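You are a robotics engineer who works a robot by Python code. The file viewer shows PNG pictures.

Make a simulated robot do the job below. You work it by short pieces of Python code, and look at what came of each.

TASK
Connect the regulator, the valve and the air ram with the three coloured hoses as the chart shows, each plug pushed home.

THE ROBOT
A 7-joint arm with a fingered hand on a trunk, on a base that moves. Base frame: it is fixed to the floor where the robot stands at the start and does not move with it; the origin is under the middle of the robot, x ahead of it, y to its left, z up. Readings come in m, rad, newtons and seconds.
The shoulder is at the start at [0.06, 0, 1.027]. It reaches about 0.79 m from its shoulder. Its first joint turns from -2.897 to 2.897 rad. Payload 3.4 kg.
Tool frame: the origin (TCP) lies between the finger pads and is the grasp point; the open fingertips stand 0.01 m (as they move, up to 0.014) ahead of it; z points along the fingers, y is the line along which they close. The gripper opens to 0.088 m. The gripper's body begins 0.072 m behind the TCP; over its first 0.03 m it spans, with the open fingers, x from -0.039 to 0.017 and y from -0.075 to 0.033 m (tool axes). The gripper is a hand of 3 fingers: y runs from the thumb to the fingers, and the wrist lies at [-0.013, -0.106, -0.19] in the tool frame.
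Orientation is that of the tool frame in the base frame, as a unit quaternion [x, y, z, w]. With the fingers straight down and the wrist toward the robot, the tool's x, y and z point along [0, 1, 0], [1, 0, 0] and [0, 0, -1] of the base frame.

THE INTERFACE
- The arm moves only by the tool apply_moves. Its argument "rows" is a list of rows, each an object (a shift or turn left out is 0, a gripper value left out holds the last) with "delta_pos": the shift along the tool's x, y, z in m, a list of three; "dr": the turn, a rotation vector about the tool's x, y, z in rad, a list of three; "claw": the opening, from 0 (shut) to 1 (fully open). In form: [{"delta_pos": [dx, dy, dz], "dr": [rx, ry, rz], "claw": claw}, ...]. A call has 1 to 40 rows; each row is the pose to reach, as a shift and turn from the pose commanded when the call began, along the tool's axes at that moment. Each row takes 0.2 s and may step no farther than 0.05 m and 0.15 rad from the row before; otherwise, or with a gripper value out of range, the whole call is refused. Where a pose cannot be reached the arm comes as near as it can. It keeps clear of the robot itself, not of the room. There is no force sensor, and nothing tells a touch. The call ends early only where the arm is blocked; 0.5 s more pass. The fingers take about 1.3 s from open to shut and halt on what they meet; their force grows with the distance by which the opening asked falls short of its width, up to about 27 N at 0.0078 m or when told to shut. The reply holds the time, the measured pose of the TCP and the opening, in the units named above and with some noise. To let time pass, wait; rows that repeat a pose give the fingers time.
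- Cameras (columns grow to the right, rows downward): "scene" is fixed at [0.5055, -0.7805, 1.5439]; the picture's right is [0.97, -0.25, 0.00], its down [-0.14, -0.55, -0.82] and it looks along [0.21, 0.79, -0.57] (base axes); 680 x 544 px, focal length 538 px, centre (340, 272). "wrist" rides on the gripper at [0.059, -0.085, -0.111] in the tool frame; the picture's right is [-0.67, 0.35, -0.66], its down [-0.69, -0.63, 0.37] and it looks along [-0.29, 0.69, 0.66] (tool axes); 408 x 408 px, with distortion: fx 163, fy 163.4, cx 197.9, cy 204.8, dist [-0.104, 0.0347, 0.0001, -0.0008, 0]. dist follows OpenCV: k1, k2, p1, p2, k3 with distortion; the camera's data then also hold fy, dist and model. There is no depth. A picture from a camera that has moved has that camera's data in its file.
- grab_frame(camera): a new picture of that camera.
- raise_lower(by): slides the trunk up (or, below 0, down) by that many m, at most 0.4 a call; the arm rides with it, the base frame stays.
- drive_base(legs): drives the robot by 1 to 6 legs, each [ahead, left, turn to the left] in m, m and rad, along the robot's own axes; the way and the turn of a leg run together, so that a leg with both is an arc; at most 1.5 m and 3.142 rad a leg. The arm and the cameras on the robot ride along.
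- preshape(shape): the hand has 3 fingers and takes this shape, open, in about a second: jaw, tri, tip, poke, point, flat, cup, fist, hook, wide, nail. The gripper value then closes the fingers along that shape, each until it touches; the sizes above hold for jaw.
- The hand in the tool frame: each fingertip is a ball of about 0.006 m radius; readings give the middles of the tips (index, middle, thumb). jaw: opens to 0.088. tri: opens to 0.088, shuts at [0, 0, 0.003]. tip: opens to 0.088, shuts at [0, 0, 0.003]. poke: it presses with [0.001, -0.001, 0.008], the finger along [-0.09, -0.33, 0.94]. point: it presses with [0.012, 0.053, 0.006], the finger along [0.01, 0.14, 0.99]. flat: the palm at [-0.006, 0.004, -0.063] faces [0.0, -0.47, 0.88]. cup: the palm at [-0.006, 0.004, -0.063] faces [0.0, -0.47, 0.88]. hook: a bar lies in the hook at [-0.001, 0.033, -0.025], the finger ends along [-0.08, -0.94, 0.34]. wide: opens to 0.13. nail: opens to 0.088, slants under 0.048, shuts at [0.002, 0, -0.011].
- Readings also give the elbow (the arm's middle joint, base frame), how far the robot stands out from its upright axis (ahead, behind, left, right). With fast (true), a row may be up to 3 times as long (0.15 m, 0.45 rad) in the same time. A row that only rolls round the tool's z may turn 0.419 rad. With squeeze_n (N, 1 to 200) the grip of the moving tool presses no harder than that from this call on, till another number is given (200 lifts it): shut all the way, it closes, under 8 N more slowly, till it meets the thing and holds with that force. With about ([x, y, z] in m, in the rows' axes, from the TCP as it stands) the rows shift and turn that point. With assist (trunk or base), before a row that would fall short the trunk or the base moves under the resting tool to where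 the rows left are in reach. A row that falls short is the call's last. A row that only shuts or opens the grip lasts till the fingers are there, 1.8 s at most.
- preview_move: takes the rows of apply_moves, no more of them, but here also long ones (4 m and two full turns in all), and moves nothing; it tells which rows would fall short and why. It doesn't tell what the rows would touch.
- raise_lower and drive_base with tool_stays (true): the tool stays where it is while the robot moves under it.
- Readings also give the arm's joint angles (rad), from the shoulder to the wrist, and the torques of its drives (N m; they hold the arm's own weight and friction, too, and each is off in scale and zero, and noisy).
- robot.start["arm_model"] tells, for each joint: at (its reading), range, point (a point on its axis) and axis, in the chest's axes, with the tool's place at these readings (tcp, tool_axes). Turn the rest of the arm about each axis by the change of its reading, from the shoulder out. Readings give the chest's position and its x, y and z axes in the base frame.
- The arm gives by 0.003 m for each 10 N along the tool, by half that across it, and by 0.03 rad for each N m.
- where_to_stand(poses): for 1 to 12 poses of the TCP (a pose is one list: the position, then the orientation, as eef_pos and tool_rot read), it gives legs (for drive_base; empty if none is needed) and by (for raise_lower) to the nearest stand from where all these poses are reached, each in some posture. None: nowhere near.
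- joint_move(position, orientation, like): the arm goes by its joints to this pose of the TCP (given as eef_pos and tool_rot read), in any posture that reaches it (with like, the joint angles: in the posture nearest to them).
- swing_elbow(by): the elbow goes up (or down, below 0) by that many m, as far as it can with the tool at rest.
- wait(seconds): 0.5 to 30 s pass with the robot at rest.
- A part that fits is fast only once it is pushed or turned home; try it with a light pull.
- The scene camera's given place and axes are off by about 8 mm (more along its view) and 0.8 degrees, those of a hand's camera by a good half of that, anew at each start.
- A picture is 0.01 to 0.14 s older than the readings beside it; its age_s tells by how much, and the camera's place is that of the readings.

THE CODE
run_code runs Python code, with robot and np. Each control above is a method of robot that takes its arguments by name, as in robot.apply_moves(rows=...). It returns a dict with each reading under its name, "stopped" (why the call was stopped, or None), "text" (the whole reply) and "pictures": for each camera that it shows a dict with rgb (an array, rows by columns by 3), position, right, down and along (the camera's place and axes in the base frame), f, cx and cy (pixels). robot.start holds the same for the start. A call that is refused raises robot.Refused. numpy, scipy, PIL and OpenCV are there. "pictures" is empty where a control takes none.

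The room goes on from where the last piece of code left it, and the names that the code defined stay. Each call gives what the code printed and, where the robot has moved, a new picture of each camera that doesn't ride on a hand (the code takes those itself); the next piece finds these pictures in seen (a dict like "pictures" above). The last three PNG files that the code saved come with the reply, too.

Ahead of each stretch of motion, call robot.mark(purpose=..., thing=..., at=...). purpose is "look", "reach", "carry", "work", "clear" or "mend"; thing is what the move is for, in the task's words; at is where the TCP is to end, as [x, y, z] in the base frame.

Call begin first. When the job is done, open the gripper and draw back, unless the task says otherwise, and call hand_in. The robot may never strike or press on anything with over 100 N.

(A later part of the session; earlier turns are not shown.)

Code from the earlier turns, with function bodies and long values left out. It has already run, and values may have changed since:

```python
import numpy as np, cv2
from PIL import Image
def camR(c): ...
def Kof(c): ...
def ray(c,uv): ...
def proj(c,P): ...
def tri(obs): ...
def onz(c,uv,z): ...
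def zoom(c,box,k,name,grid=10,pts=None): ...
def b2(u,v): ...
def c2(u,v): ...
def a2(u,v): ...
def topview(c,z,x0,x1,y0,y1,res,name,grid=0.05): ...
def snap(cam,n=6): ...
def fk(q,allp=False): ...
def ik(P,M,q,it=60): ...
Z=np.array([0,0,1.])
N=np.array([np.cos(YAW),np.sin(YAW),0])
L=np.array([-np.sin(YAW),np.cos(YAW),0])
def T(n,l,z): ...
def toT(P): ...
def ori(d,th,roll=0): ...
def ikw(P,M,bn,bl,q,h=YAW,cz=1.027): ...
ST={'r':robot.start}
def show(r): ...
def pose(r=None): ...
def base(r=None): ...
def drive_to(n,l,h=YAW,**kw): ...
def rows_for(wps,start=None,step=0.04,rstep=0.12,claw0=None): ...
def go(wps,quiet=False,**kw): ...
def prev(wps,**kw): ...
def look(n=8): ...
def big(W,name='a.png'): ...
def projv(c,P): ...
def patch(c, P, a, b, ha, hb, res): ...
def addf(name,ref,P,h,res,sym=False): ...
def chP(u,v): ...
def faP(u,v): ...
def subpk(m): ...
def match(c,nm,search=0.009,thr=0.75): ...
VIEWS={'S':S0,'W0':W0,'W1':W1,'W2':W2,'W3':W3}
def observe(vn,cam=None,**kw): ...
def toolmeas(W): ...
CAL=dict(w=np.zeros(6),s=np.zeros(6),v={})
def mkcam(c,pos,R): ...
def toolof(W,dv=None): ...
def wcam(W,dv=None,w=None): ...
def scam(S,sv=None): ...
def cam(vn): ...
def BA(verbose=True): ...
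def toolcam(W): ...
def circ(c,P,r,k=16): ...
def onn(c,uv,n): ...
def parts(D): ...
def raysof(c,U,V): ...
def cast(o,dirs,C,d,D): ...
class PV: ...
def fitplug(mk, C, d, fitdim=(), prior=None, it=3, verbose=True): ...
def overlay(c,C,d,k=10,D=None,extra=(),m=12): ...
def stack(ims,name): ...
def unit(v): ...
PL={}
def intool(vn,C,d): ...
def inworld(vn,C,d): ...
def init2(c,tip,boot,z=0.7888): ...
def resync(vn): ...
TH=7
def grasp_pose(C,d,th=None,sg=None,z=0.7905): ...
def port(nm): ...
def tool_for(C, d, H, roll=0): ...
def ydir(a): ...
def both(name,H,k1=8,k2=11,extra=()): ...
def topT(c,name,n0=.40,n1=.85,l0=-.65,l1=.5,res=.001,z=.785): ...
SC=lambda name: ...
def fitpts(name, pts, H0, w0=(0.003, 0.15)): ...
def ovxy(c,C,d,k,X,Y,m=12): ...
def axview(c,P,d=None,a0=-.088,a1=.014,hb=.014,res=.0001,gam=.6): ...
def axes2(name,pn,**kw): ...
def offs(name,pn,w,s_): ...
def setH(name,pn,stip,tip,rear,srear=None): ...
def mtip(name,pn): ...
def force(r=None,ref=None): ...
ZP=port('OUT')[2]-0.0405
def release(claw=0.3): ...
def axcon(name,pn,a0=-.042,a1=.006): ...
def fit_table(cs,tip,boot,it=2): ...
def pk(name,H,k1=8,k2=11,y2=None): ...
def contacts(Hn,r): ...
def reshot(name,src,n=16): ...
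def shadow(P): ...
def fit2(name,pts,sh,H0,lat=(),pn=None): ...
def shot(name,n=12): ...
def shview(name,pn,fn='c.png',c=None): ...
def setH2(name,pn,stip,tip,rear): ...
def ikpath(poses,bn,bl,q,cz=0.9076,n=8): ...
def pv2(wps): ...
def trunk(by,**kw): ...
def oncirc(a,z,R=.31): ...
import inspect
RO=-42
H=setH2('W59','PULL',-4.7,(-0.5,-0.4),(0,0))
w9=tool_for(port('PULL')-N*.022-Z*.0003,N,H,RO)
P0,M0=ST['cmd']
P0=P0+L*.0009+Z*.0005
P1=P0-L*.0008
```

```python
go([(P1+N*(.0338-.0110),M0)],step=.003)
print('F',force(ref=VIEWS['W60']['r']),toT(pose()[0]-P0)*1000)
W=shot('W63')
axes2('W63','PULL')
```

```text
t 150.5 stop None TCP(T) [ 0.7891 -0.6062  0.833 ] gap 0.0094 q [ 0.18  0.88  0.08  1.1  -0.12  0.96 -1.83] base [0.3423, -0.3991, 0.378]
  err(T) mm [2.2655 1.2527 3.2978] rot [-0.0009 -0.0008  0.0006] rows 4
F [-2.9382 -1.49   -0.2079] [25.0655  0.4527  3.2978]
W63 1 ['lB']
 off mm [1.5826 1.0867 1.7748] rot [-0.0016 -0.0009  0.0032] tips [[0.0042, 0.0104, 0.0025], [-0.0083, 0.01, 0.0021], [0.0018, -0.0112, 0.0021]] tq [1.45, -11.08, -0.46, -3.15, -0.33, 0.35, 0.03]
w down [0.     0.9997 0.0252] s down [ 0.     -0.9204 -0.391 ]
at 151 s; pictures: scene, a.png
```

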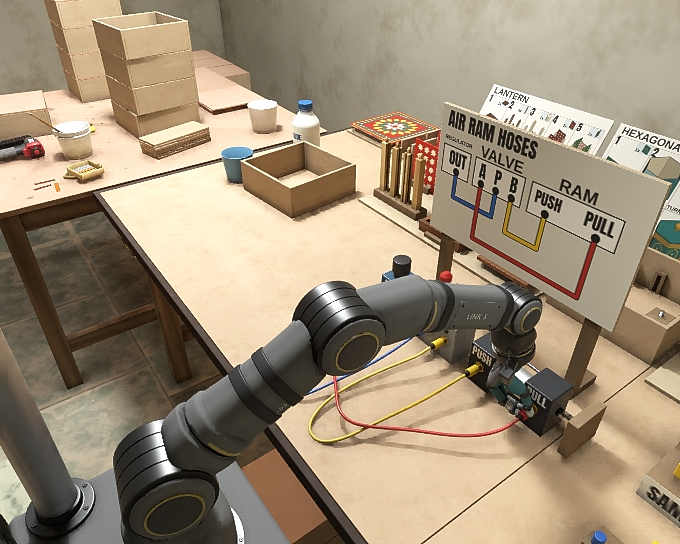

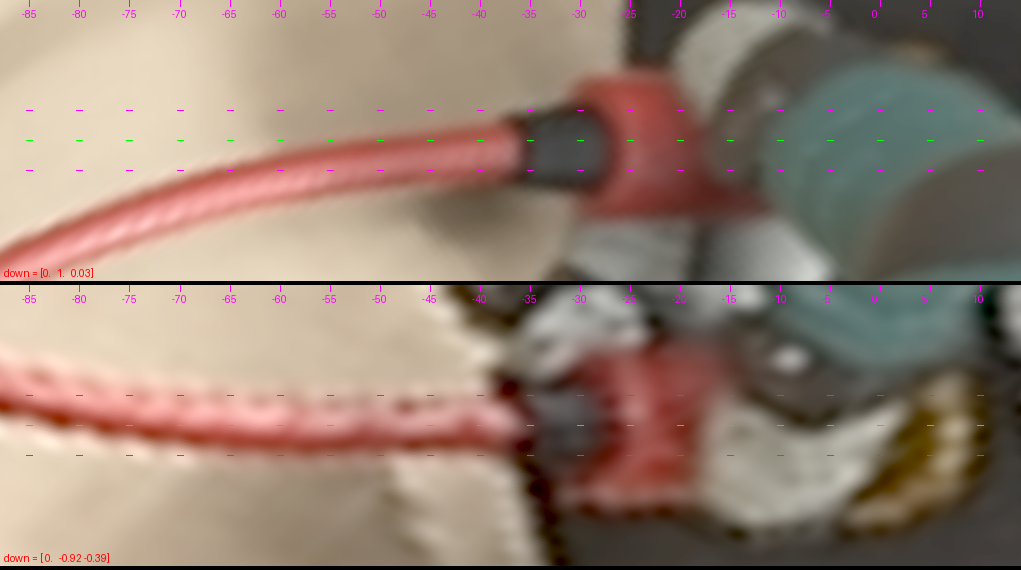

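```python
rl=release()
up1=(T(.742,-.572,.895),ori(N,TH,-25),.3)
up2=(T(.705,-.515,.935),ori(ydir(8),TH,0),.3)
pv2(rl+[up1,up2])
robot.mark(purpose='clear',thing='red hose plug in PULL',at=[float(v) for v in up2[0]])
go(rl+[up1,up2],squeeze_n=16)
W=shot('W64')
Image.fromarray(W['rgb']).resize((1224,1224),Image.BICUBIC).save('a.png')
topT(cam('W64'),'b.png',n0=.45,n1=.85,l0=-.45,l1=.05,res=.0005,z=.79)
ims=[axview(SC('W64'),port(p))[0] for p in('PULL','PUSH')];stack(ims,'c.png')
```

```text
7 every row is in reach

t 153.2 stop None TCP(T) [ 0.7067 -0.5153  0.9365] gap 0.0263 q [ 0.51  0.66  0.38  1.22  0.42  1.42 -2.03] base [0.3422, -0.3991, 0.378]
  err(T) mm [ 1.6919 -0.2527  1.5   ] rot [-0.0017 -0.0097 -0.0016] rows 10
W64 2 ['lPUSH', 'lPULL']
 off mm [1.0227 0.215  1.3973] rot [-0.0019 -0.0094 -0.0005] tips [[0.0048, 0.018, 0.0048], [-0.0088, 0.0193, 0.0024], [0.0007, -0.0197, 0.0021]] tq [0.29, -10.0, 1.64, -4.11, 0.61, 0.18, 0.06]
at 153 s; pictures: scene, a.png, b.png, c.png
```

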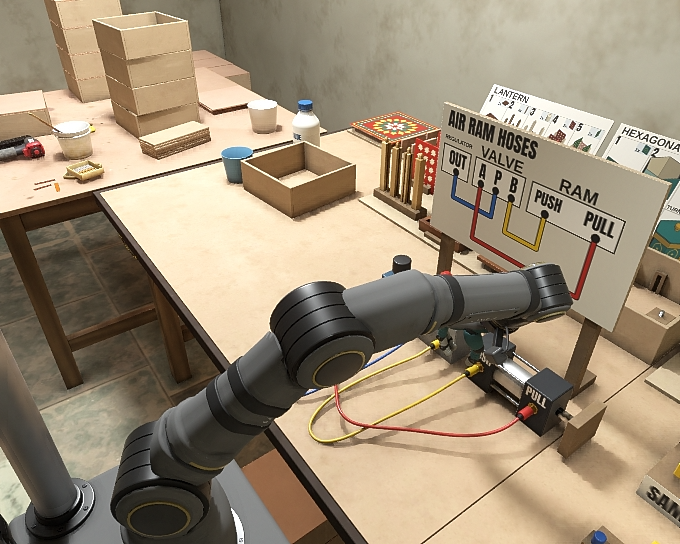

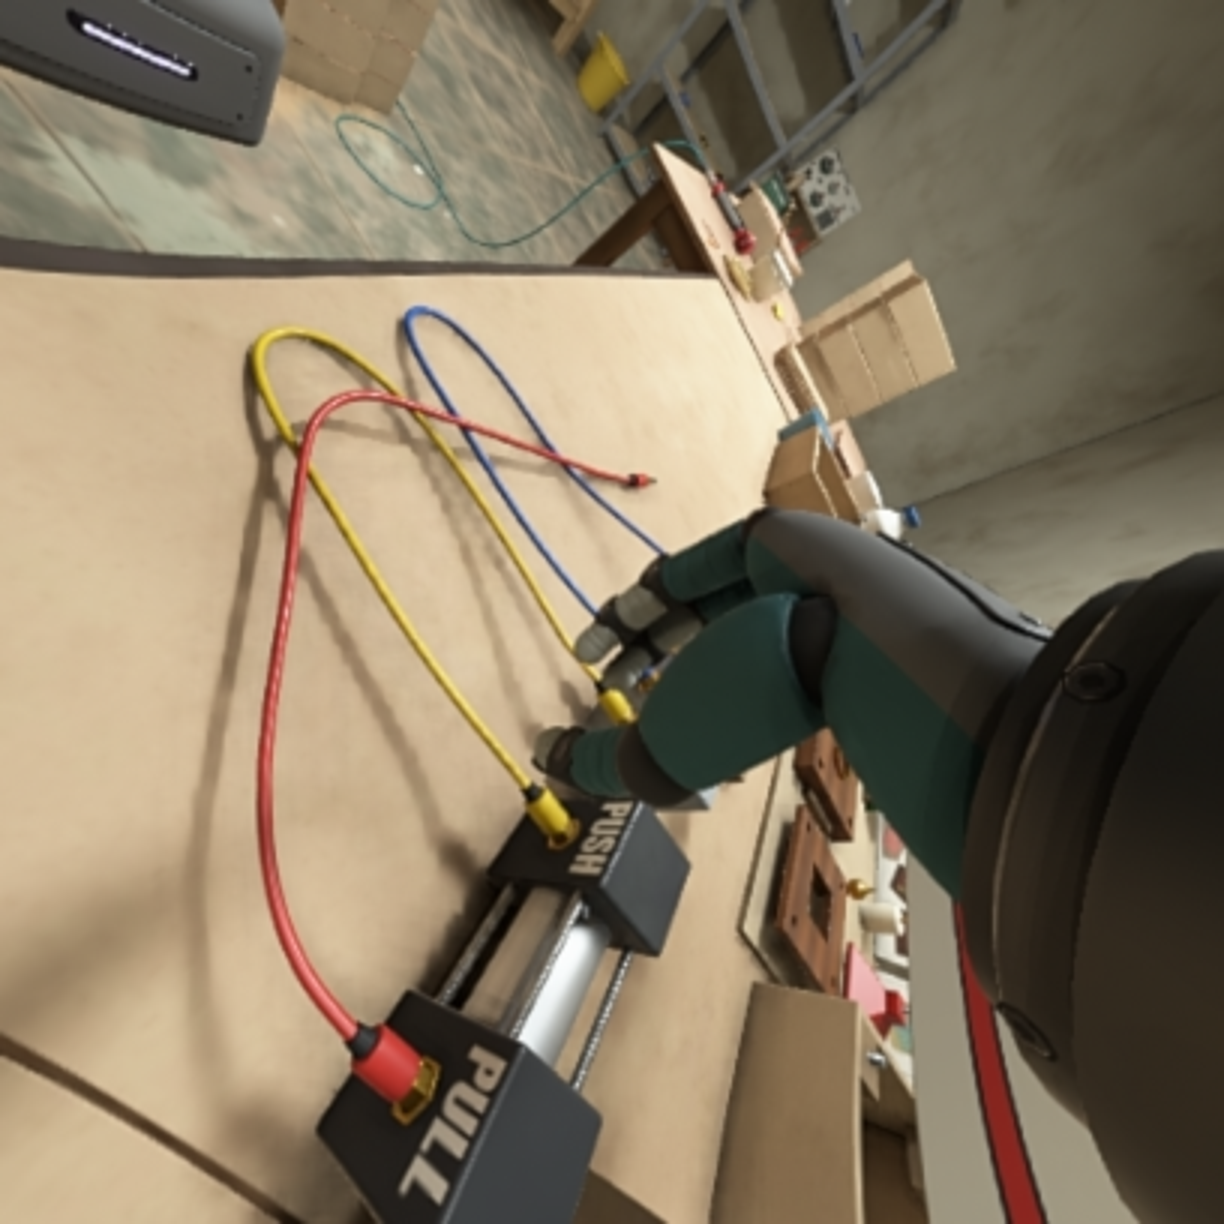

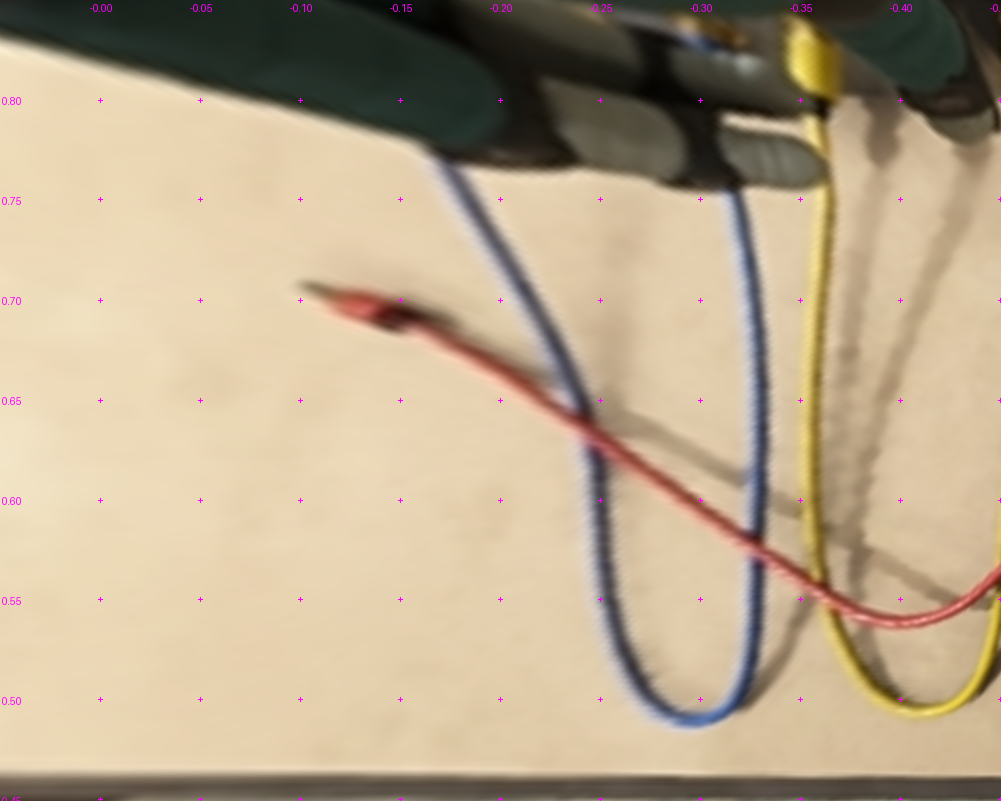

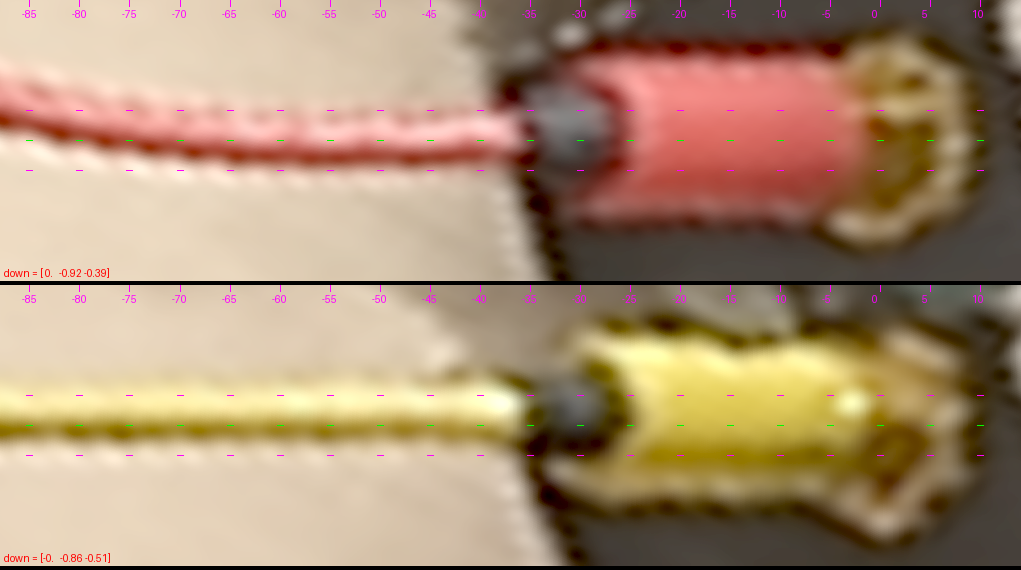

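```python
q=np.array(ST['r']['joint angles'])
Cf=T(.700,-.126,ZP);df=ydir(73);PL['rfar']=(Cf,df)
H0=(np.array([-0.0178,-0.0012,0.0052]),unit([-0.99,-0.025,0.15]))
G=grasp_pose(Cf,df,sg=-.0185,z=.79)
print(ST['r']['trunk travel left (down, up)'])
for cz in (0.992,1.05,1.11):
  for bl in (-.496,-.42,-.35,-.28,-.2):
    ps=[(T(.68,bl+.05,.935),ori(ydir(30),TH,0)),(G[0]+Z*.05,G[1]),G,tool_for(T(.70,-.24,.87),ydir(35),H0,-15),tool_for(port('A')-N*.043,N,H0,-30),tool_for(port('A')+N*.008,N,H0,-30)]
    o=ikpath(ps,.176,bl,q,cz=cz)
    print(cz,bl,'pick',o[2][0],o[2][1],'A',o[-1][0],o[-1][1],o[-2][2])
```

```text
[-0.465, 0.125]
0.992 -0.496 pick [-0.46  1.51  0.56  0.18 -0.02  1.78 -2.29] 0.0553 A [ 2.62 -1.46  1.61  0.33  1.61  1.53 -1.48] 0.0062 [ 0.28 -0.28  0.84]
0.992 -0.42 pick [-0.37  1.53  0.55  0.12 -0.04  1.89 -2.38] 0.0257 A [-2.86  2.06  0.24  0.03 -0.45  2.01  1.32] 0.9449 [ 0.03 -0.37  0.84]
0.992 -0.35 pick [-0.25  1.52  0.55  0.15 -0.08  1.94 -2.49] 0.0048 A [ 2.86 -1.47  1.69  0.03  1.61  1.57 -1.24] 0.1283 [ 0.5  -0.31  1.01]
0.992 -0.28 pick [-0.    1.29  0.52  0.64 -0.07  1.78 -2.59] 0.0 A [ 0.16  1.02  0.26  0.84 -0.1   1.19 -1.68] 0.0 [ 0.44 -0.32  1.16]
0.992 -0.2 pick [ 0.17  1.23  0.51  0.76 -0.12  1.78 -2.72] 0.0 A [ 0.3   1.09  0.28  0.72 -0.11  1.27 -1.82] 0.0 [ 0.44 -0.27  1.15]
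1.05 -0.496 pick [-0.42  1.52  0.51  0.33 -0.    1.63 -2.34] 0.0584 A [-0.32  1.46  0.16  0.2  -0.07  1.33 -1.34] 0.003 [ 0.46 -0.42  1.16]
1.05 -0.42 pick [-0.35  1.59  0.51  0.19 -0.02  1.76 -2.44] 0.0293 A [-0.14  1.18  0.19  0.73 -0.08  1.11 -1.45] 0.0 [ 0.04 -0.39  1.23]
1.05 -0.35 pick [-0.25  1.62  0.51  0.14 -0.06  1.85 -2.54] 0.0086 A [-2.86  1.31  2.3   0.03  1.63  1.98  3.  ] 1.445 [ 0.01 -0.32  0.93]
1.05 -0.28 pick [-0.03  1.43  0.49  0.55 -0.09  1.72 -2.63] 0.0 A [ 0.14  1.1   0.22  0.88 -0.07  1.07 -1.7 ] 0.0 [ 0.45 -0.32  1.19]
1.05 -0.2 pick [ 0.14  1.36  0.48  0.7  -0.14  1.71 -2.76] 0.0001 A [ 0.29  1.17  0.25  0.76 -0.09  1.14 -1.84] 0.0 [ 0.45 -0.27  1.18]
1.11 -0.496 pick [-0.48  1.73  0.51  0.08 -0.    1.64 -2.39] 0.0637 A [-2.86  2.06  1.05  0.03  0.11  2.01  1.64] 1.1375 [-0.01 -0.46  1.18]
1.11 -0.42 pick [-0.36  1.72  0.48  0.13 -0.02  1.7  -2.49] 0.0375 A [-2.86  0.51  1.41  0.03  0.52  2.01  3.  ] 1.1988 [ 0.   -0.39  0.99]
1.11 -0.35 pick [-0.26  1.75  0.49  0.09 -0.06  1.78 -2.59] 0.0168 A [-0.02  1.24  0.16  0.82 -0.03  0.97 -1.6 ] 0.0 [ 0.47 -0.35  1.22]
1.11 -0.28 pick [-0.1   1.66  0.46  0.29 -0.08  1.74 -2.69] 0.0031 A [ 0.12  1.23  0.17  0.84 -0.03  0.98 -1.73] 0.0 [ 0.47 -0.31  1.22]
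1.11 -0.2 pick [ 0.09  1.56  0.44  0.48 -0.14  1.71 -2.81] 0.0 A [ 0.27  1.3   0.21  0.72 -0.06  1.06 -1.86] 0.0 [ 0.47 -0.27  1.21]
at 153 s; pictures: none, as the robot has not moved
```

```python
robot.mark(purpose='reach',thing='last red hose plug',at=[float(v) for v in G[0]])
r=drive_to(.176,-.245)
print(toT(np.r_[r['robot x, y, heading'][:2],0]))
wps=[(T(.695,-.195,.89),ori(ydir(45),TH),.29),(G[0]+Z*.05,G[1],.29)]
pv2(wps+[G+(.29,)])
S=snap('scene',8)
topT(scam(S),'b.png',n0=.45,n1=.85,l0=-.45,l1=.05,res=.0005,z=.79)
```

```text
t 155.2 stop None TCP(T) [ 0.7072 -0.2675  0.9379] gap 0.0263 q [ 0.5   0.66  0.38  1.22  0.42  1.42 -2.02] base [0.2535, -0.168, 0.38]
[ 0.176 -0.248  0.   ]
6 every row is in reach
at 155 s; pictures: scene, b.png
```

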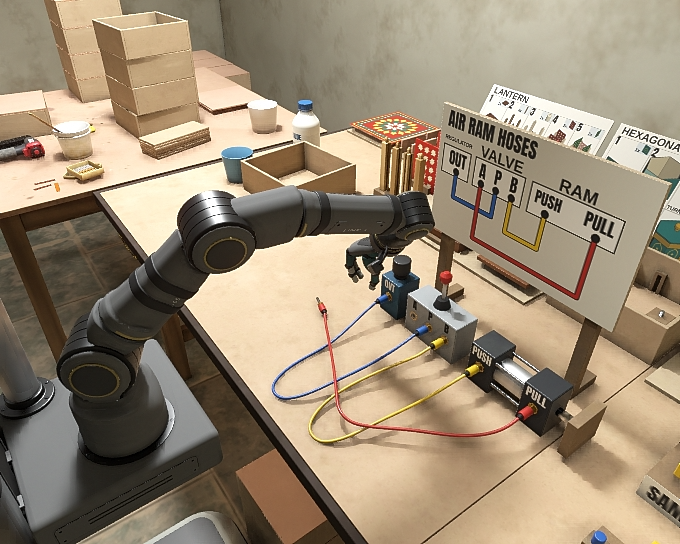

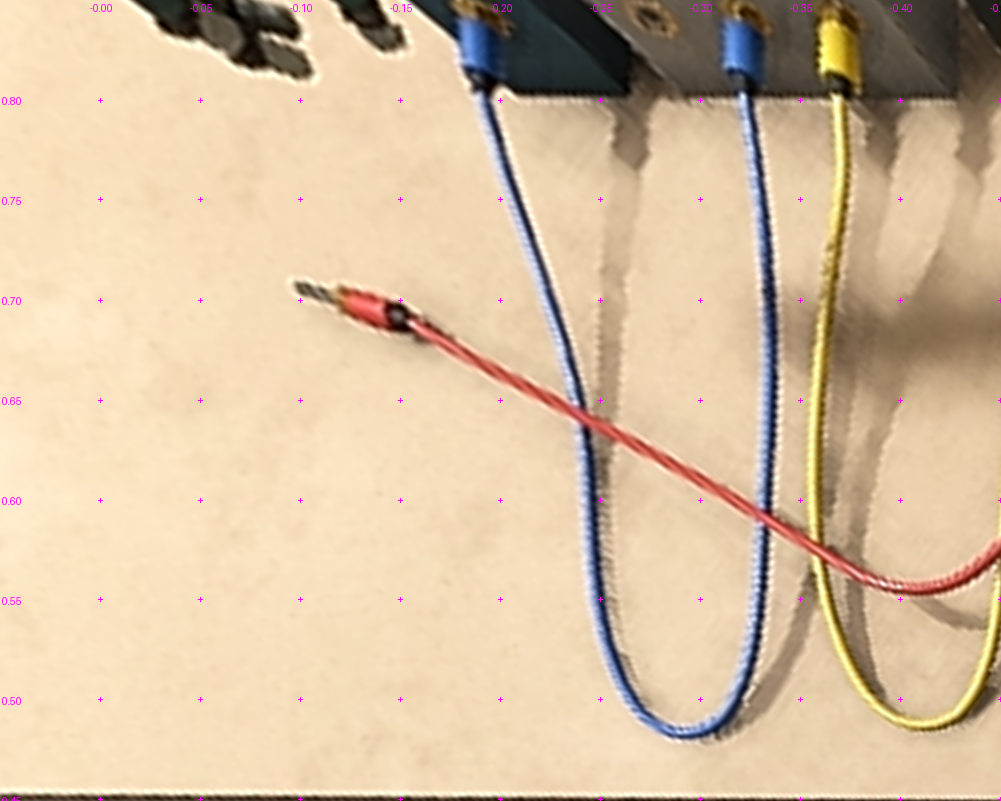

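```python
W=shot('W65')
Cf=T(.7005,-.1215,ZP);df=ydir(73)
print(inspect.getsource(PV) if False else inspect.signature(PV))
stack([overlay(cam('W65'),Cf,df,12),overlay(SC('W65'),Cf,df,11)],'b.png')
Image.fromarray(W['rgb']).resize((1020,1020),Image.BICUBIC).save('a.png')
```

```text
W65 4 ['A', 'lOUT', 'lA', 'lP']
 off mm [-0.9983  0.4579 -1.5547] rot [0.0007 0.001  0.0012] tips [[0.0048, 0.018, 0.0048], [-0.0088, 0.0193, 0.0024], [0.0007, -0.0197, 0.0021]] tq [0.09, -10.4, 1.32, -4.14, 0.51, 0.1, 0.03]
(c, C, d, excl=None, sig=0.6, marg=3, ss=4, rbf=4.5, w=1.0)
at 155 s; pictures: b.png, a.png
```

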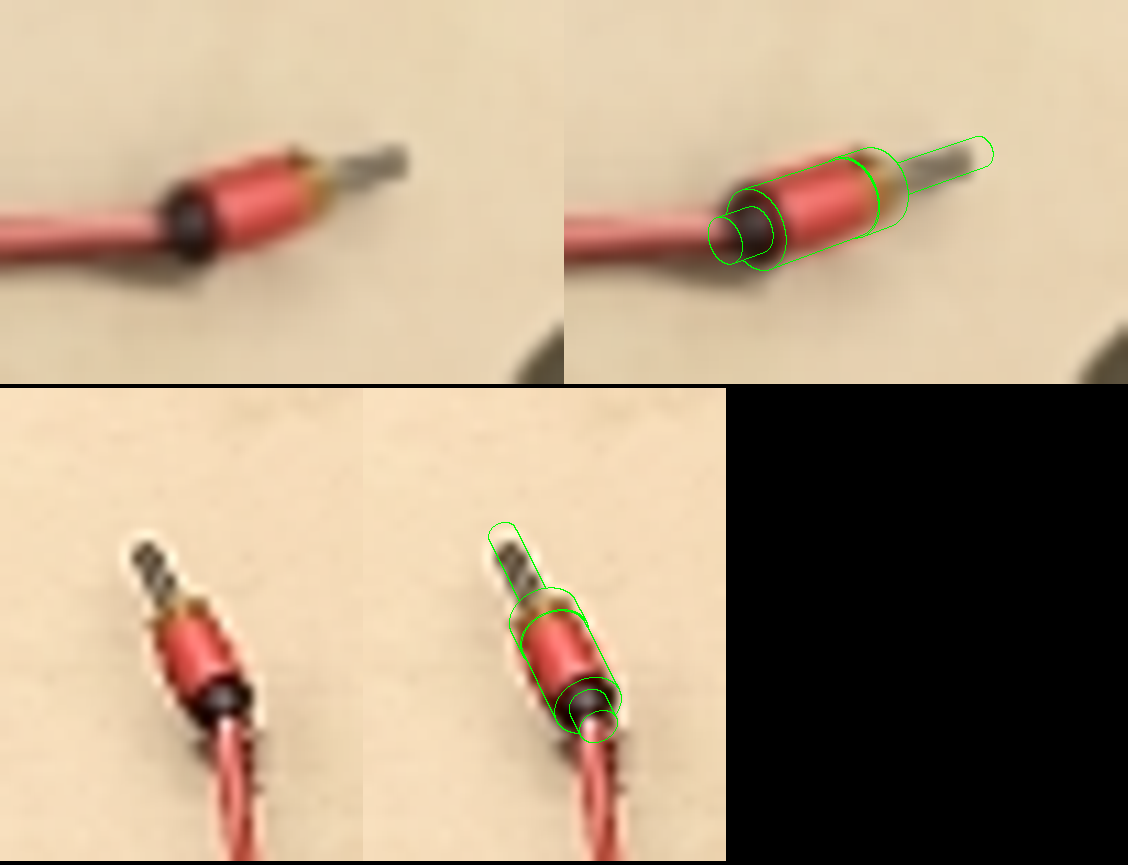

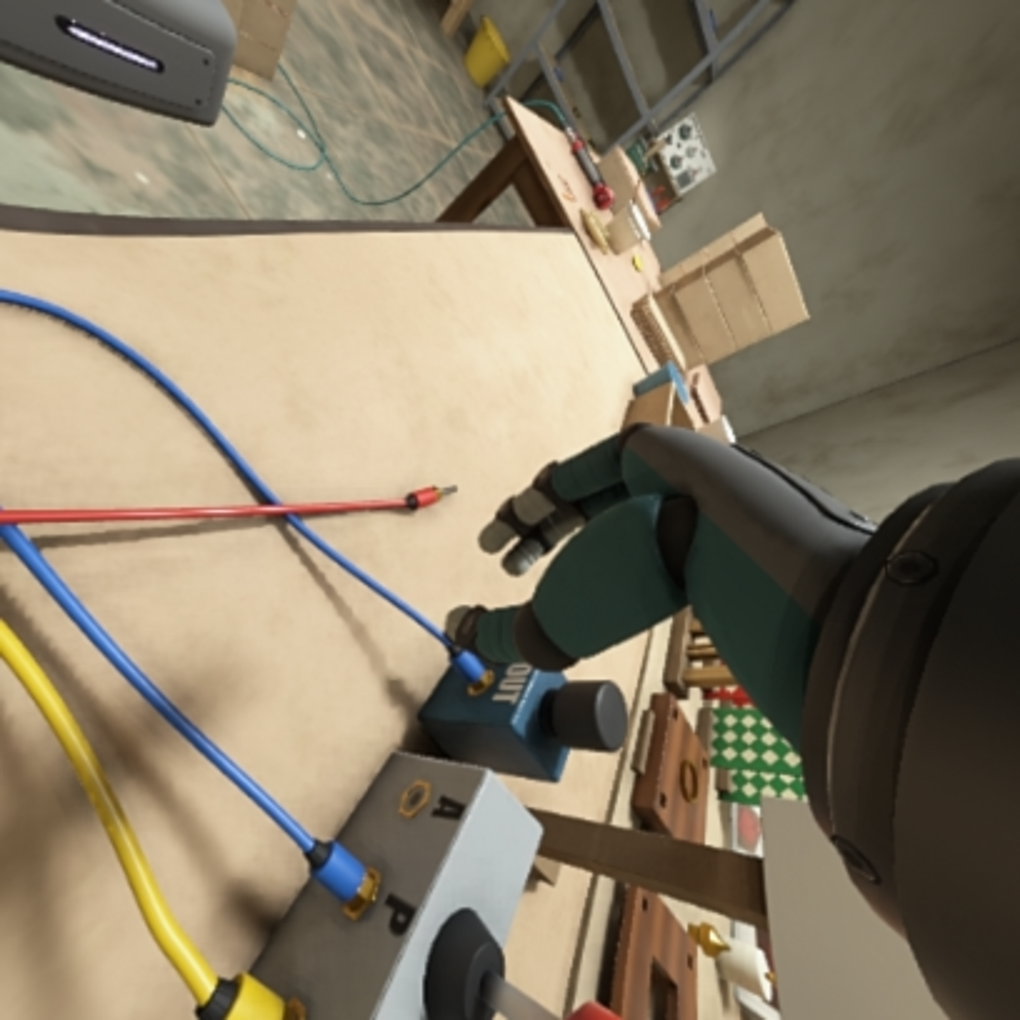

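```python
d0=unit(ydir(73)-Z*.138);C0=T(.700,-.1235,ZP+.0003)
mk=lambda C,d:[PV(cam('W65'),C,d),PV(SC('W65'),C,d)]
pr=lambda C,d:np.array([((C+d*.029)[2]-(ZP-.004))/.0005*10])
C1,d1,_=fitplug(mk,C0,d0,prior=pr)
print(toT(C1),toT(d1),np.degrees(np.arctan2(d1@L,d1@N)),np.degrees(np.arcsin(d1[2])))
stack([overlay(cam('W65'),C1,d1,12),overlay(SC('W65'),C1,d1,11)],'b.png')
```

```text
rms [np.float64(9.9), np.float64(24.1)] sd mm [0.0439 0.0739 0.0496 0.0499 0.0437] {}
[ 0.6999 -0.1228  0.7884] [ 0.3103  0.946  -0.0935] 71.84027277467159 -5.363756450535555
at 155 s; pictures: b.png
```

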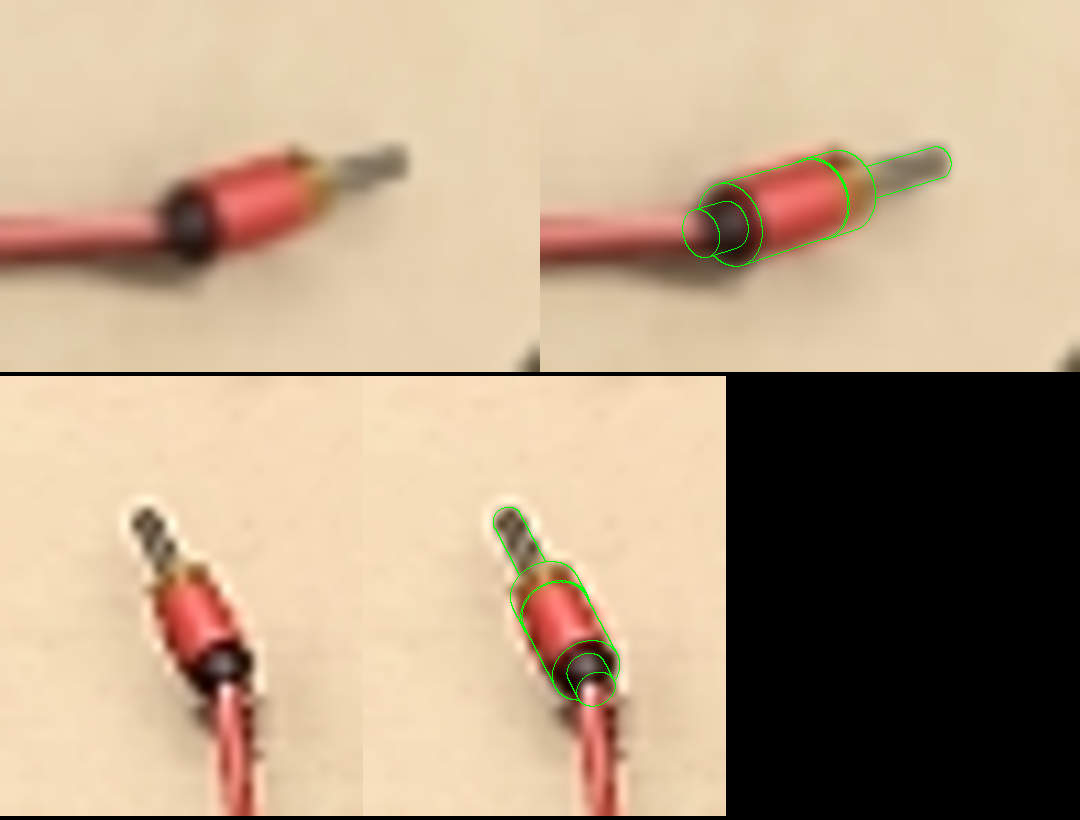

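```python
d1=unit(ydir(72)-Z*np.tan(np.radians(6.5)));C1=T(.6999,-.123,ZP-.0002)
def grasp3(C,d,sg=-.0185,zoff=-.0008):
    M=ori(d,TH);P=C+d*sg-M@np.array([0,-0.0003,0.003])+Z*zoff;return P,M
G=grasp3(C1,d1);print(toT(G[0]))
resync('W65')
wps=[(T(.695,-.19,.885),ori(unit(ydir(48)-Z*.06),TH),.29),(G[0]+Z*.035,G[1],.29)]
pv2(wps+[G+(.29,)])
go(wps)
W=shot('W66')
stack([overlay(cam('W66'),C1,d1,8),overlay(SC('W66'),C1,d1,11)],'b.png')
Image.fromarray(W['rgb']).resize((1020,1020),Image.BICUBIC).save('a.png')
```

```text
[ 0.6939 -0.1404  0.7938]
6 every row is in reach

t 157.8 stop None TCP(T) [ 0.6947 -0.1428  0.8296] gap 0.0263 q [-0.03  1.26  0.42  0.53 -0.04  1.94 -2.55] base [0.2536, -0.1681, 0.38]
  err(T) mm [ 0.7581 -2.3419  0.7565] rot [ 0.0042 -0.0002  0.0011] rows 10
W66 0 []
 off mm [-0.2398 -1.85    0.7667] rot [ 0.0014 -0.0002  0.0012] tips [[0.0048, 0.018, 0.0048], [-0.0088, 0.0193, 0.0024], [0.0007, -0.0197, 0.0021]] tq [-0.41, -12.21, 1.29, -4.1, 0.15, 0.38, -0.01]
at 158 s; pictures: scene, b.png, a.png
```

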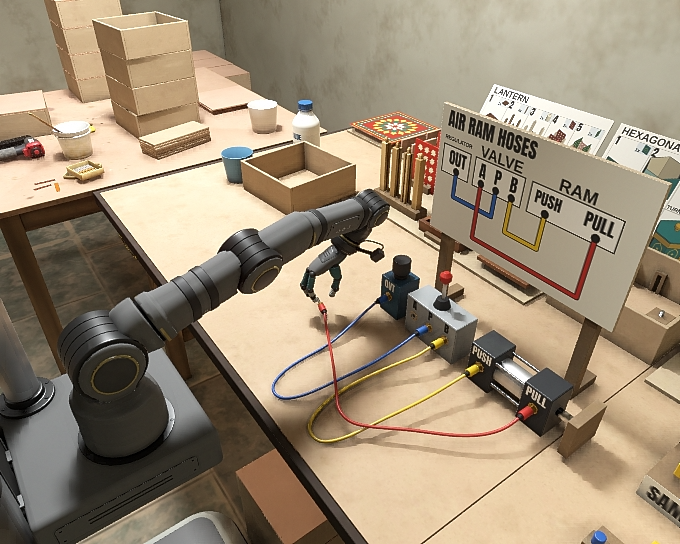

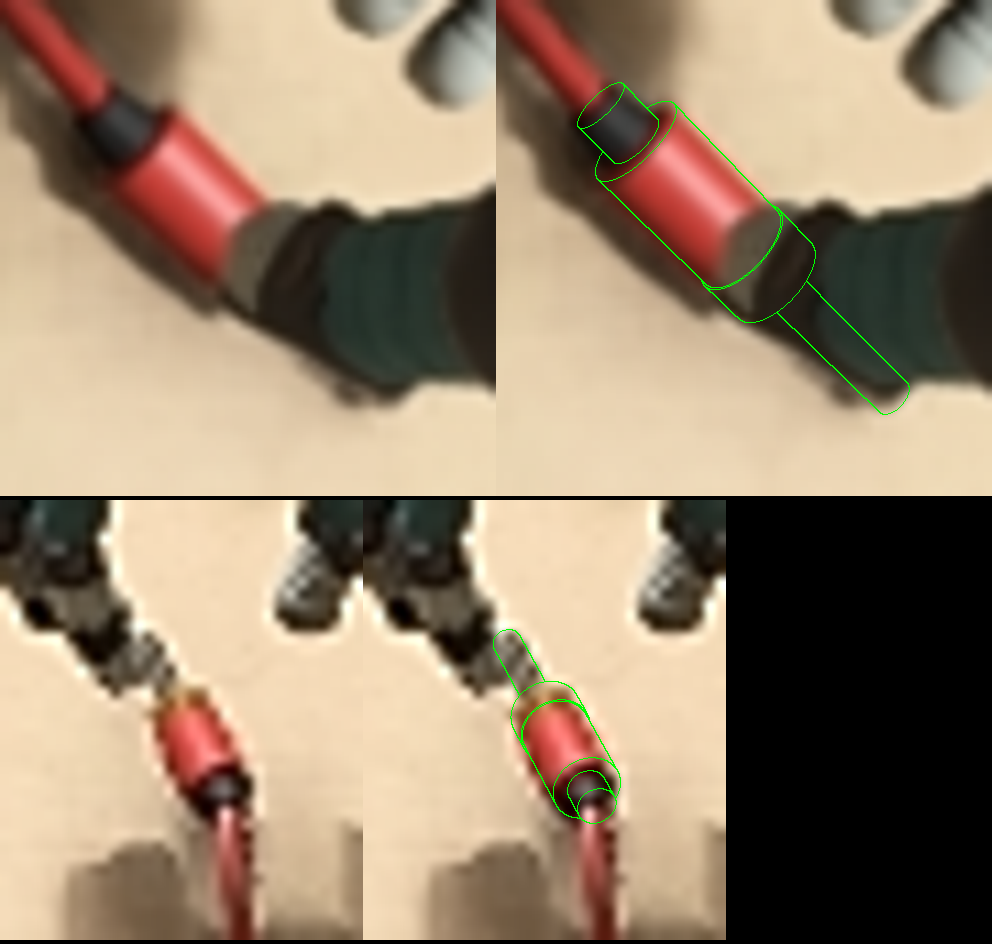

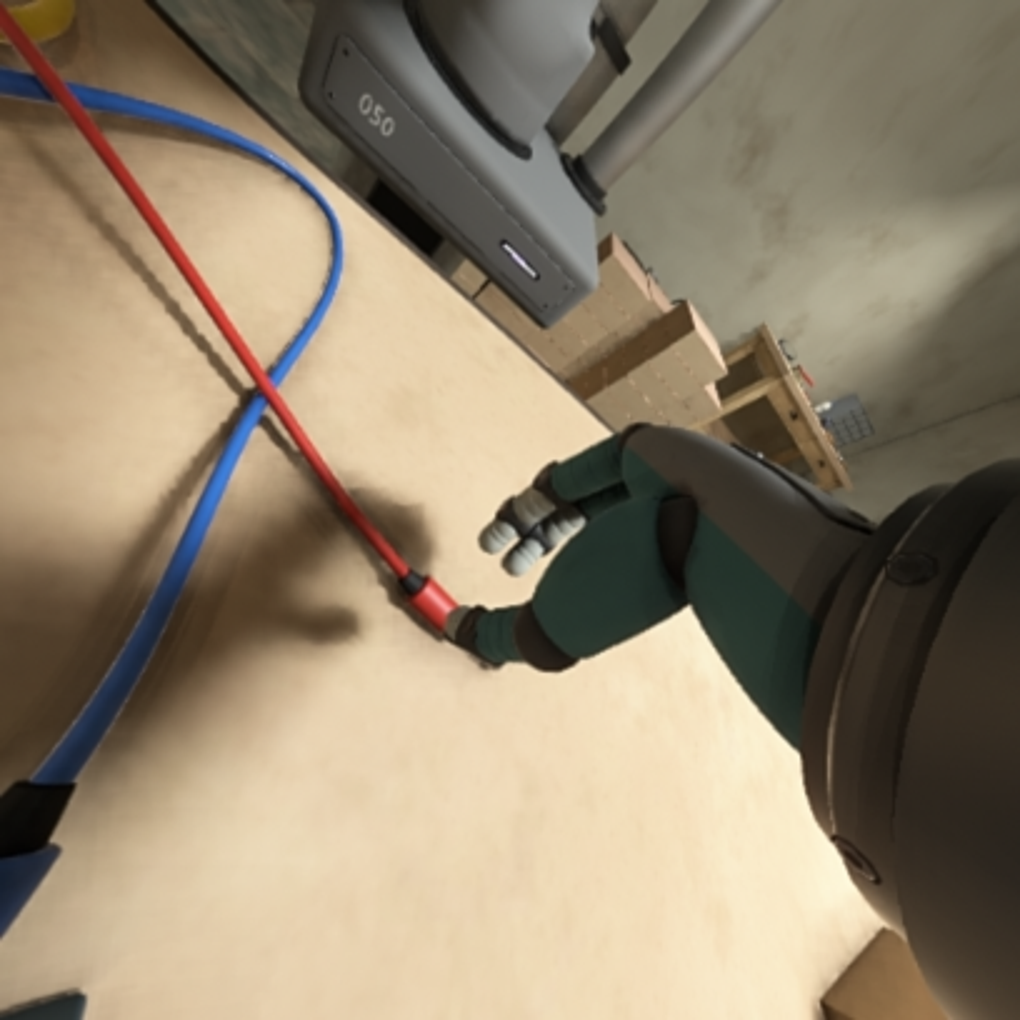

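```python
G=grasp3(C1+d1*.0005,d1,sg=-.0185,zoff=-.003);print(toT(G[0]))
resync('W66')
robot.mark(purpose='reach',thing='last red hose plug',at=[float(v) for v in G[0]])
r=go([(G[0]+Z*.018,G[1],.29),(G[0]+Z*.006,G[1],.29),(G[0],G[1],.29)])
e=toT(pose()[0]-G[0])
if abs(e[2])<.0016 and np.hypot(e[0],e[1])<.003:
    go([(G[0],G[1],0.0)],squeeze_n=16)
W=shot('W67')
both('W67',H0)
Image.fromarray(W['rgb']).resize((1020,1020),Image.BICUBIC).save('a.png')
```

```text
[ 0.6941 -0.1399  0.7916]
t 158.9 stop None TCP(T) [ 0.6946 -0.1376  0.7901] gap 0.0263 q [-0.03  1.32  0.41  0.54 -0.06  1.87 -2.57] base [0.2536, -0.1681, 0.38]
  err(T) mm [ 0.56    2.3478 -1.4869] rot [ 0.0042 -0.0002  0.0011] rows 3
t 160.4 stop None TCP(T) [ 0.6947 -0.1376  0.79  ] gap 0.0085 q [-0.03  1.32  0.41  0.54 -0.06  1.87 -2.57] base [0.2536, -0.1681, 0.38]
  err(T) mm [ 0.6533  2.3118 -1.5869] rot [ 0.0042 -0.0002  0.0011] rows 1
W67 0 []
 off mm [-0.8539  2.14   -0.9791] rot [ 0.0023 -0.0015  0.0006] tips [[0.0036, 0.0083, 0.0028], [-0.0099, 0.0089, 0.0029], [0.0007, -0.0142, 0.0016]] tq [-0.1, -12.58, 1.32, -3.87, 0.28, 0.29, 0.02]
at 160 s; pictures: scene, b.png, a.png
```

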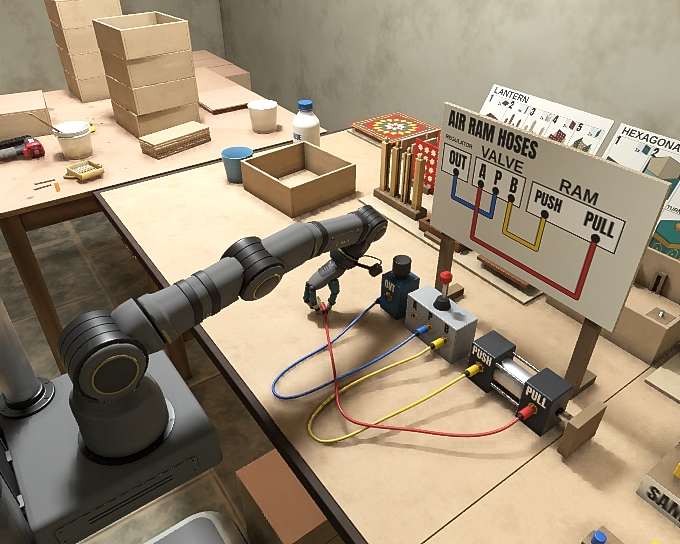

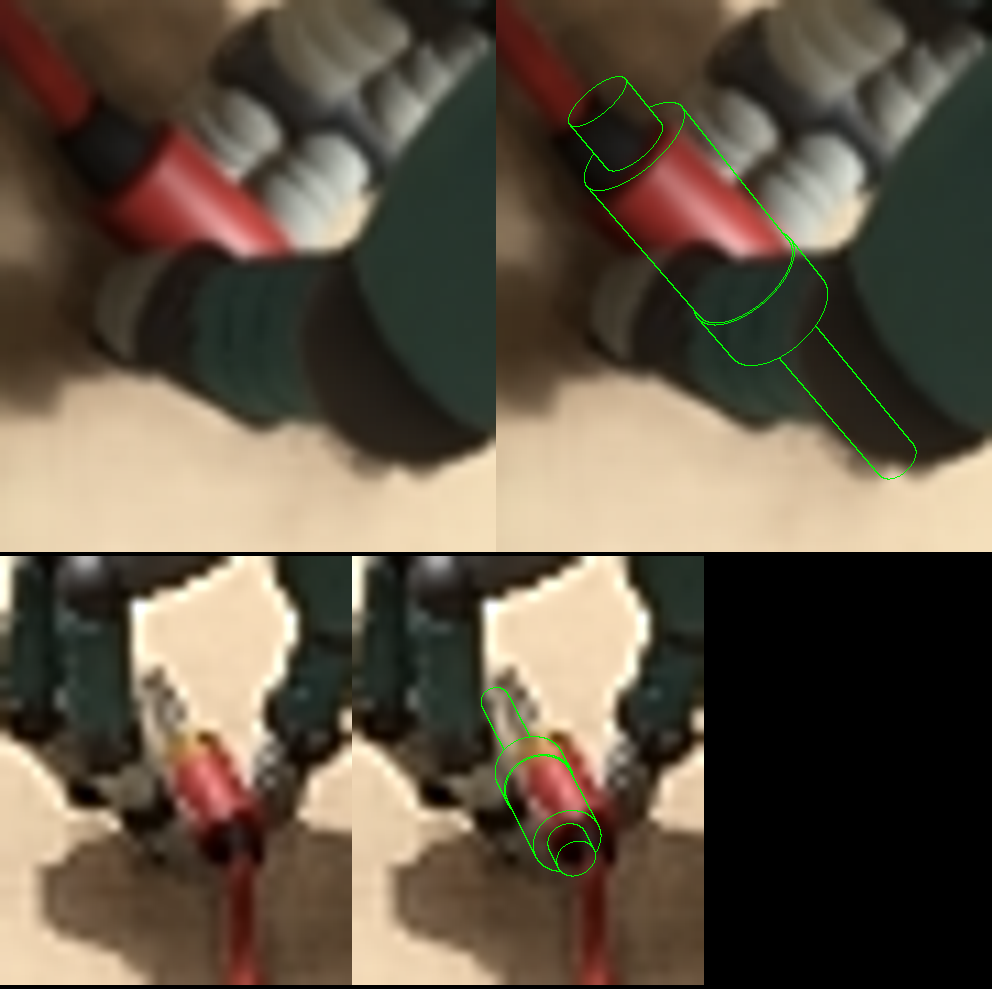

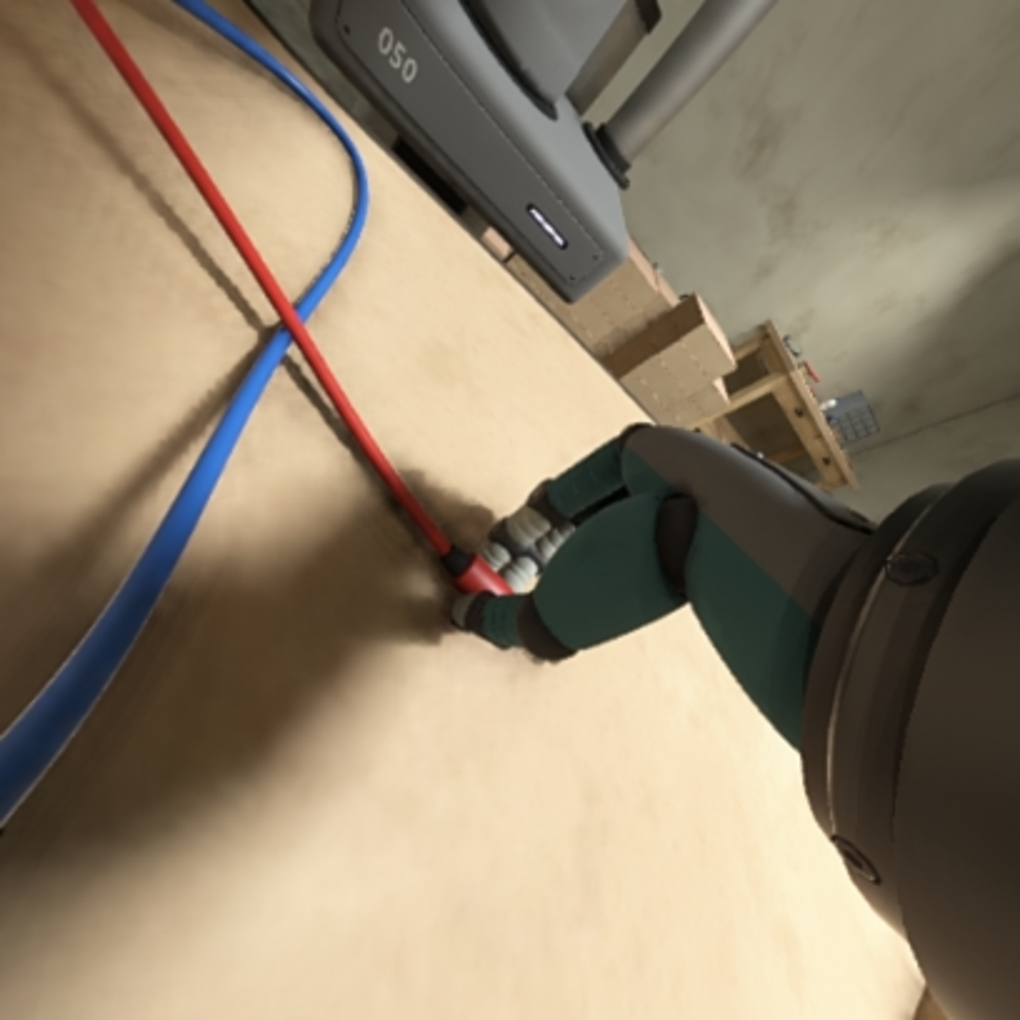

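```python
fw,fs=pk('W67',H0)
H=fitpts('W67',[('w',-.037,fw(87,119),.6),('w',-.030,fw(135,168),.6),('s',.028,fs(152,680),.6),('s',-.030,fs(233,835),.6),('s',-.003,fs(195,752),.8)],H0)
print(H);contacts(H,VIEWS['W67']['r'])
resync('W67');P0,M0=ST['cmd'];RO=-27
w1=(P0+Z*.014,M0)
w2=tool_for(T(.700,-.150,.845),unit(ydir(62)-Z*.05),H,-4)
w3=tool_for(T(.708,-.225,.875),ydir(38),H,-14)
w4=tool_for(T(.730,-.293,.872),ydir(12),H,-24)
w5=tool_for(port('A')-N*.055+Z*.014,ydir(2),H,RO)
w7=tool_for(port('A')-N*.045,N,H,RO)
pv2([w1,w2,w3,w4,w5,w7,tool_for(port('A')+N*.01,N,H,RO)])
both('W67',H)
```

```text
res [ 0.7  0.7 -0.8 -0.6 -0.  -0.  -0.3 -0.3 -0.2  0.9 -0.1 -0.9 -1.   0.2 -0.5]
(array([-0.0182, -0.0039,  0.0021]), array([-0.9967, -0.0007,  0.0813]))
s -21.6 dist 12.5 angle(+ = tip beyond the axis) 11
s -8.2 dist 12.9 angle(+ = tip beyond the axis) 7
s -18.8 dist 10.3 angle(+ = tip beyond the axis) 6
9 every row is in reach
at 160 s; pictures: scene, b.png
```

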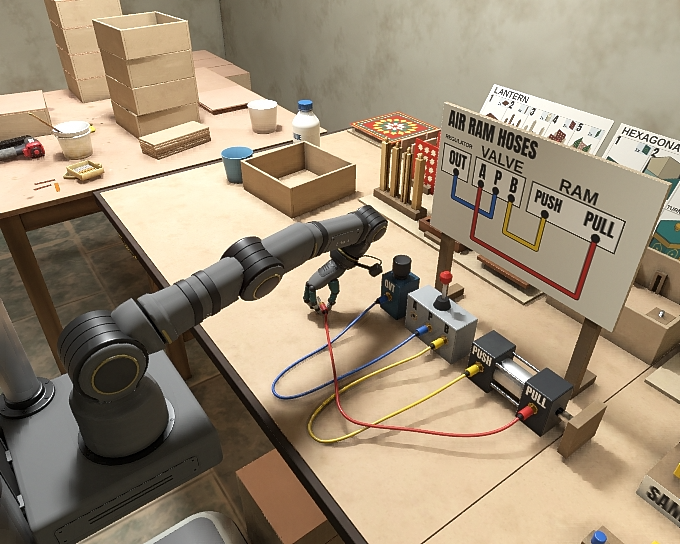

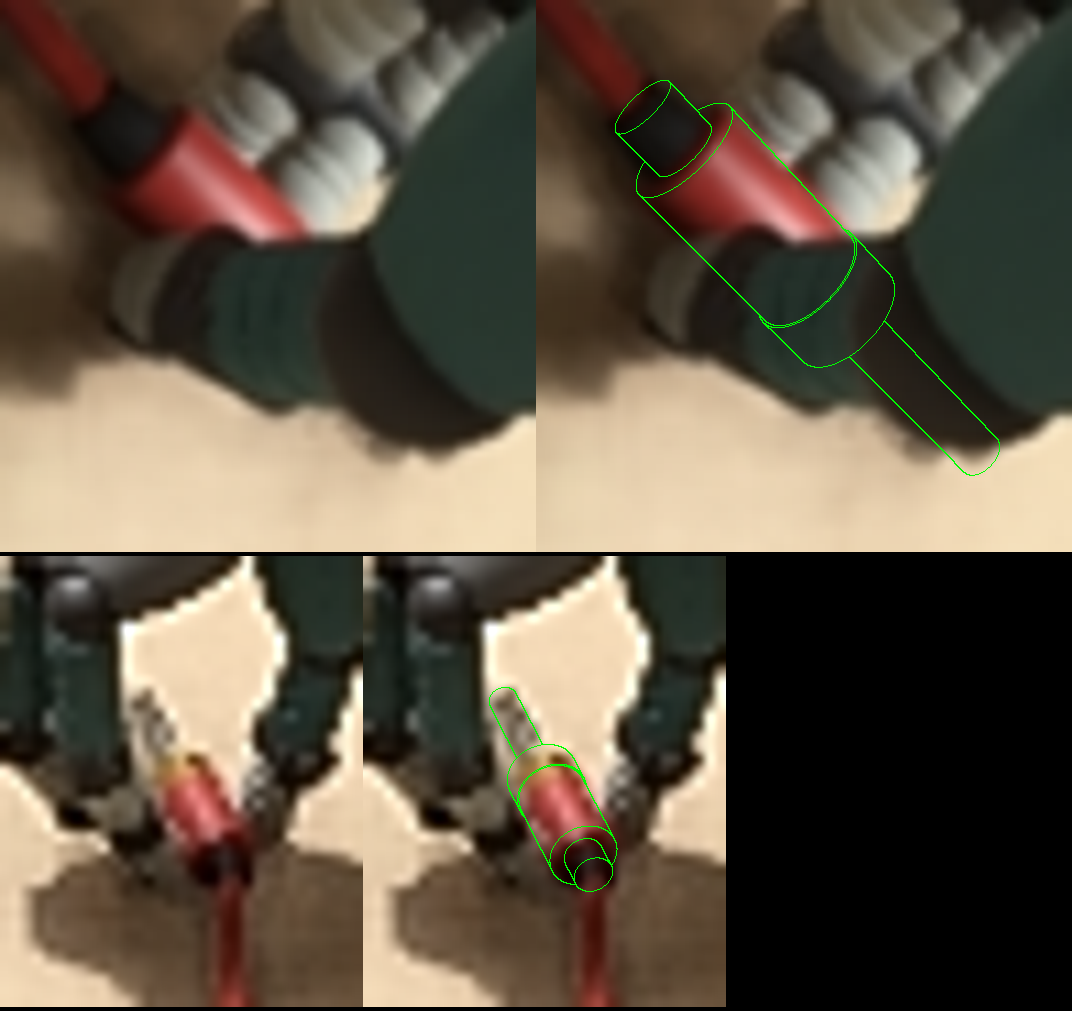

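```python
def desc(P,M):
    z=toT(M[:,2]);x=toT(M[:,0])
    return toT(P).round(4),'lean',round(np.degrees(np.arcsin(z[0])),1),'roll',round(np.degrees(np.arctan2(z[1],-z[2])),1)
for k,W_ in VIEWS.items():
    if k[0]=='W' and 'r' in W_:
        P,M=toolof(W_,CAL['v'].get(k))
        if toT(P)[0]>.783: print(k,*desc(P,M))
print('plan',*desc(*tool_for(port('A')+N*.003,N,H,RO)))
Image.fromarray(VIEWS['W67']['S']['rgb'][170:340,280:480]).resize((1200,1020),Image.BICUBIC).save('a.png')
```

```text
W15 [ 0.7872 -0.2278  0.8307] lean 9.4 roll -27.6
W16 [ 0.7916 -0.2274  0.8309] lean 9.6 roll -27.6
W17 [ 0.7939 -0.2274  0.8308] lean 9.4 roll -27.6
W18 [ 0.7906 -0.2281  0.8307] lean 10.0 roll -27.7
W23 [ 0.7909 -0.3528  0.8316] lean 8.4 roll -32.7
W24 [ 0.788  -0.3529  0.8308] lean 9.1 roll -32.8
W33 [ 0.7883 -0.3989  0.8274] lean 23.5 roll -15.4
W34 [ 0.7915 -0.3995  0.8268] lean 23.5 roll -15.6
W35 [ 0.7892 -0.3993  0.8263] lean 23.9 roll -15.8
W46 [ 0.7868 -0.4895  0.8296] lean 9.6 roll -37.0
W47 [ 0.7887 -0.4897  0.8295] lean 9.6 roll -36.9
W48 [ 0.785  -0.491   0.8288] lean 10.1 roll -37.0
W61 [ 0.7882 -0.6052  0.8307] lean 14.9 roll -41.4
W62 [ 0.7907 -0.6062  0.8313] lean 14.9 roll -41.3
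W63 [ 0.7884 -0.6064  0.8315] lean 15.5 roll -41.5
plan [ 0.7909 -0.3054  0.8293] lean 4.7 roll -27.0
at 160 s; pictures: a.png
```

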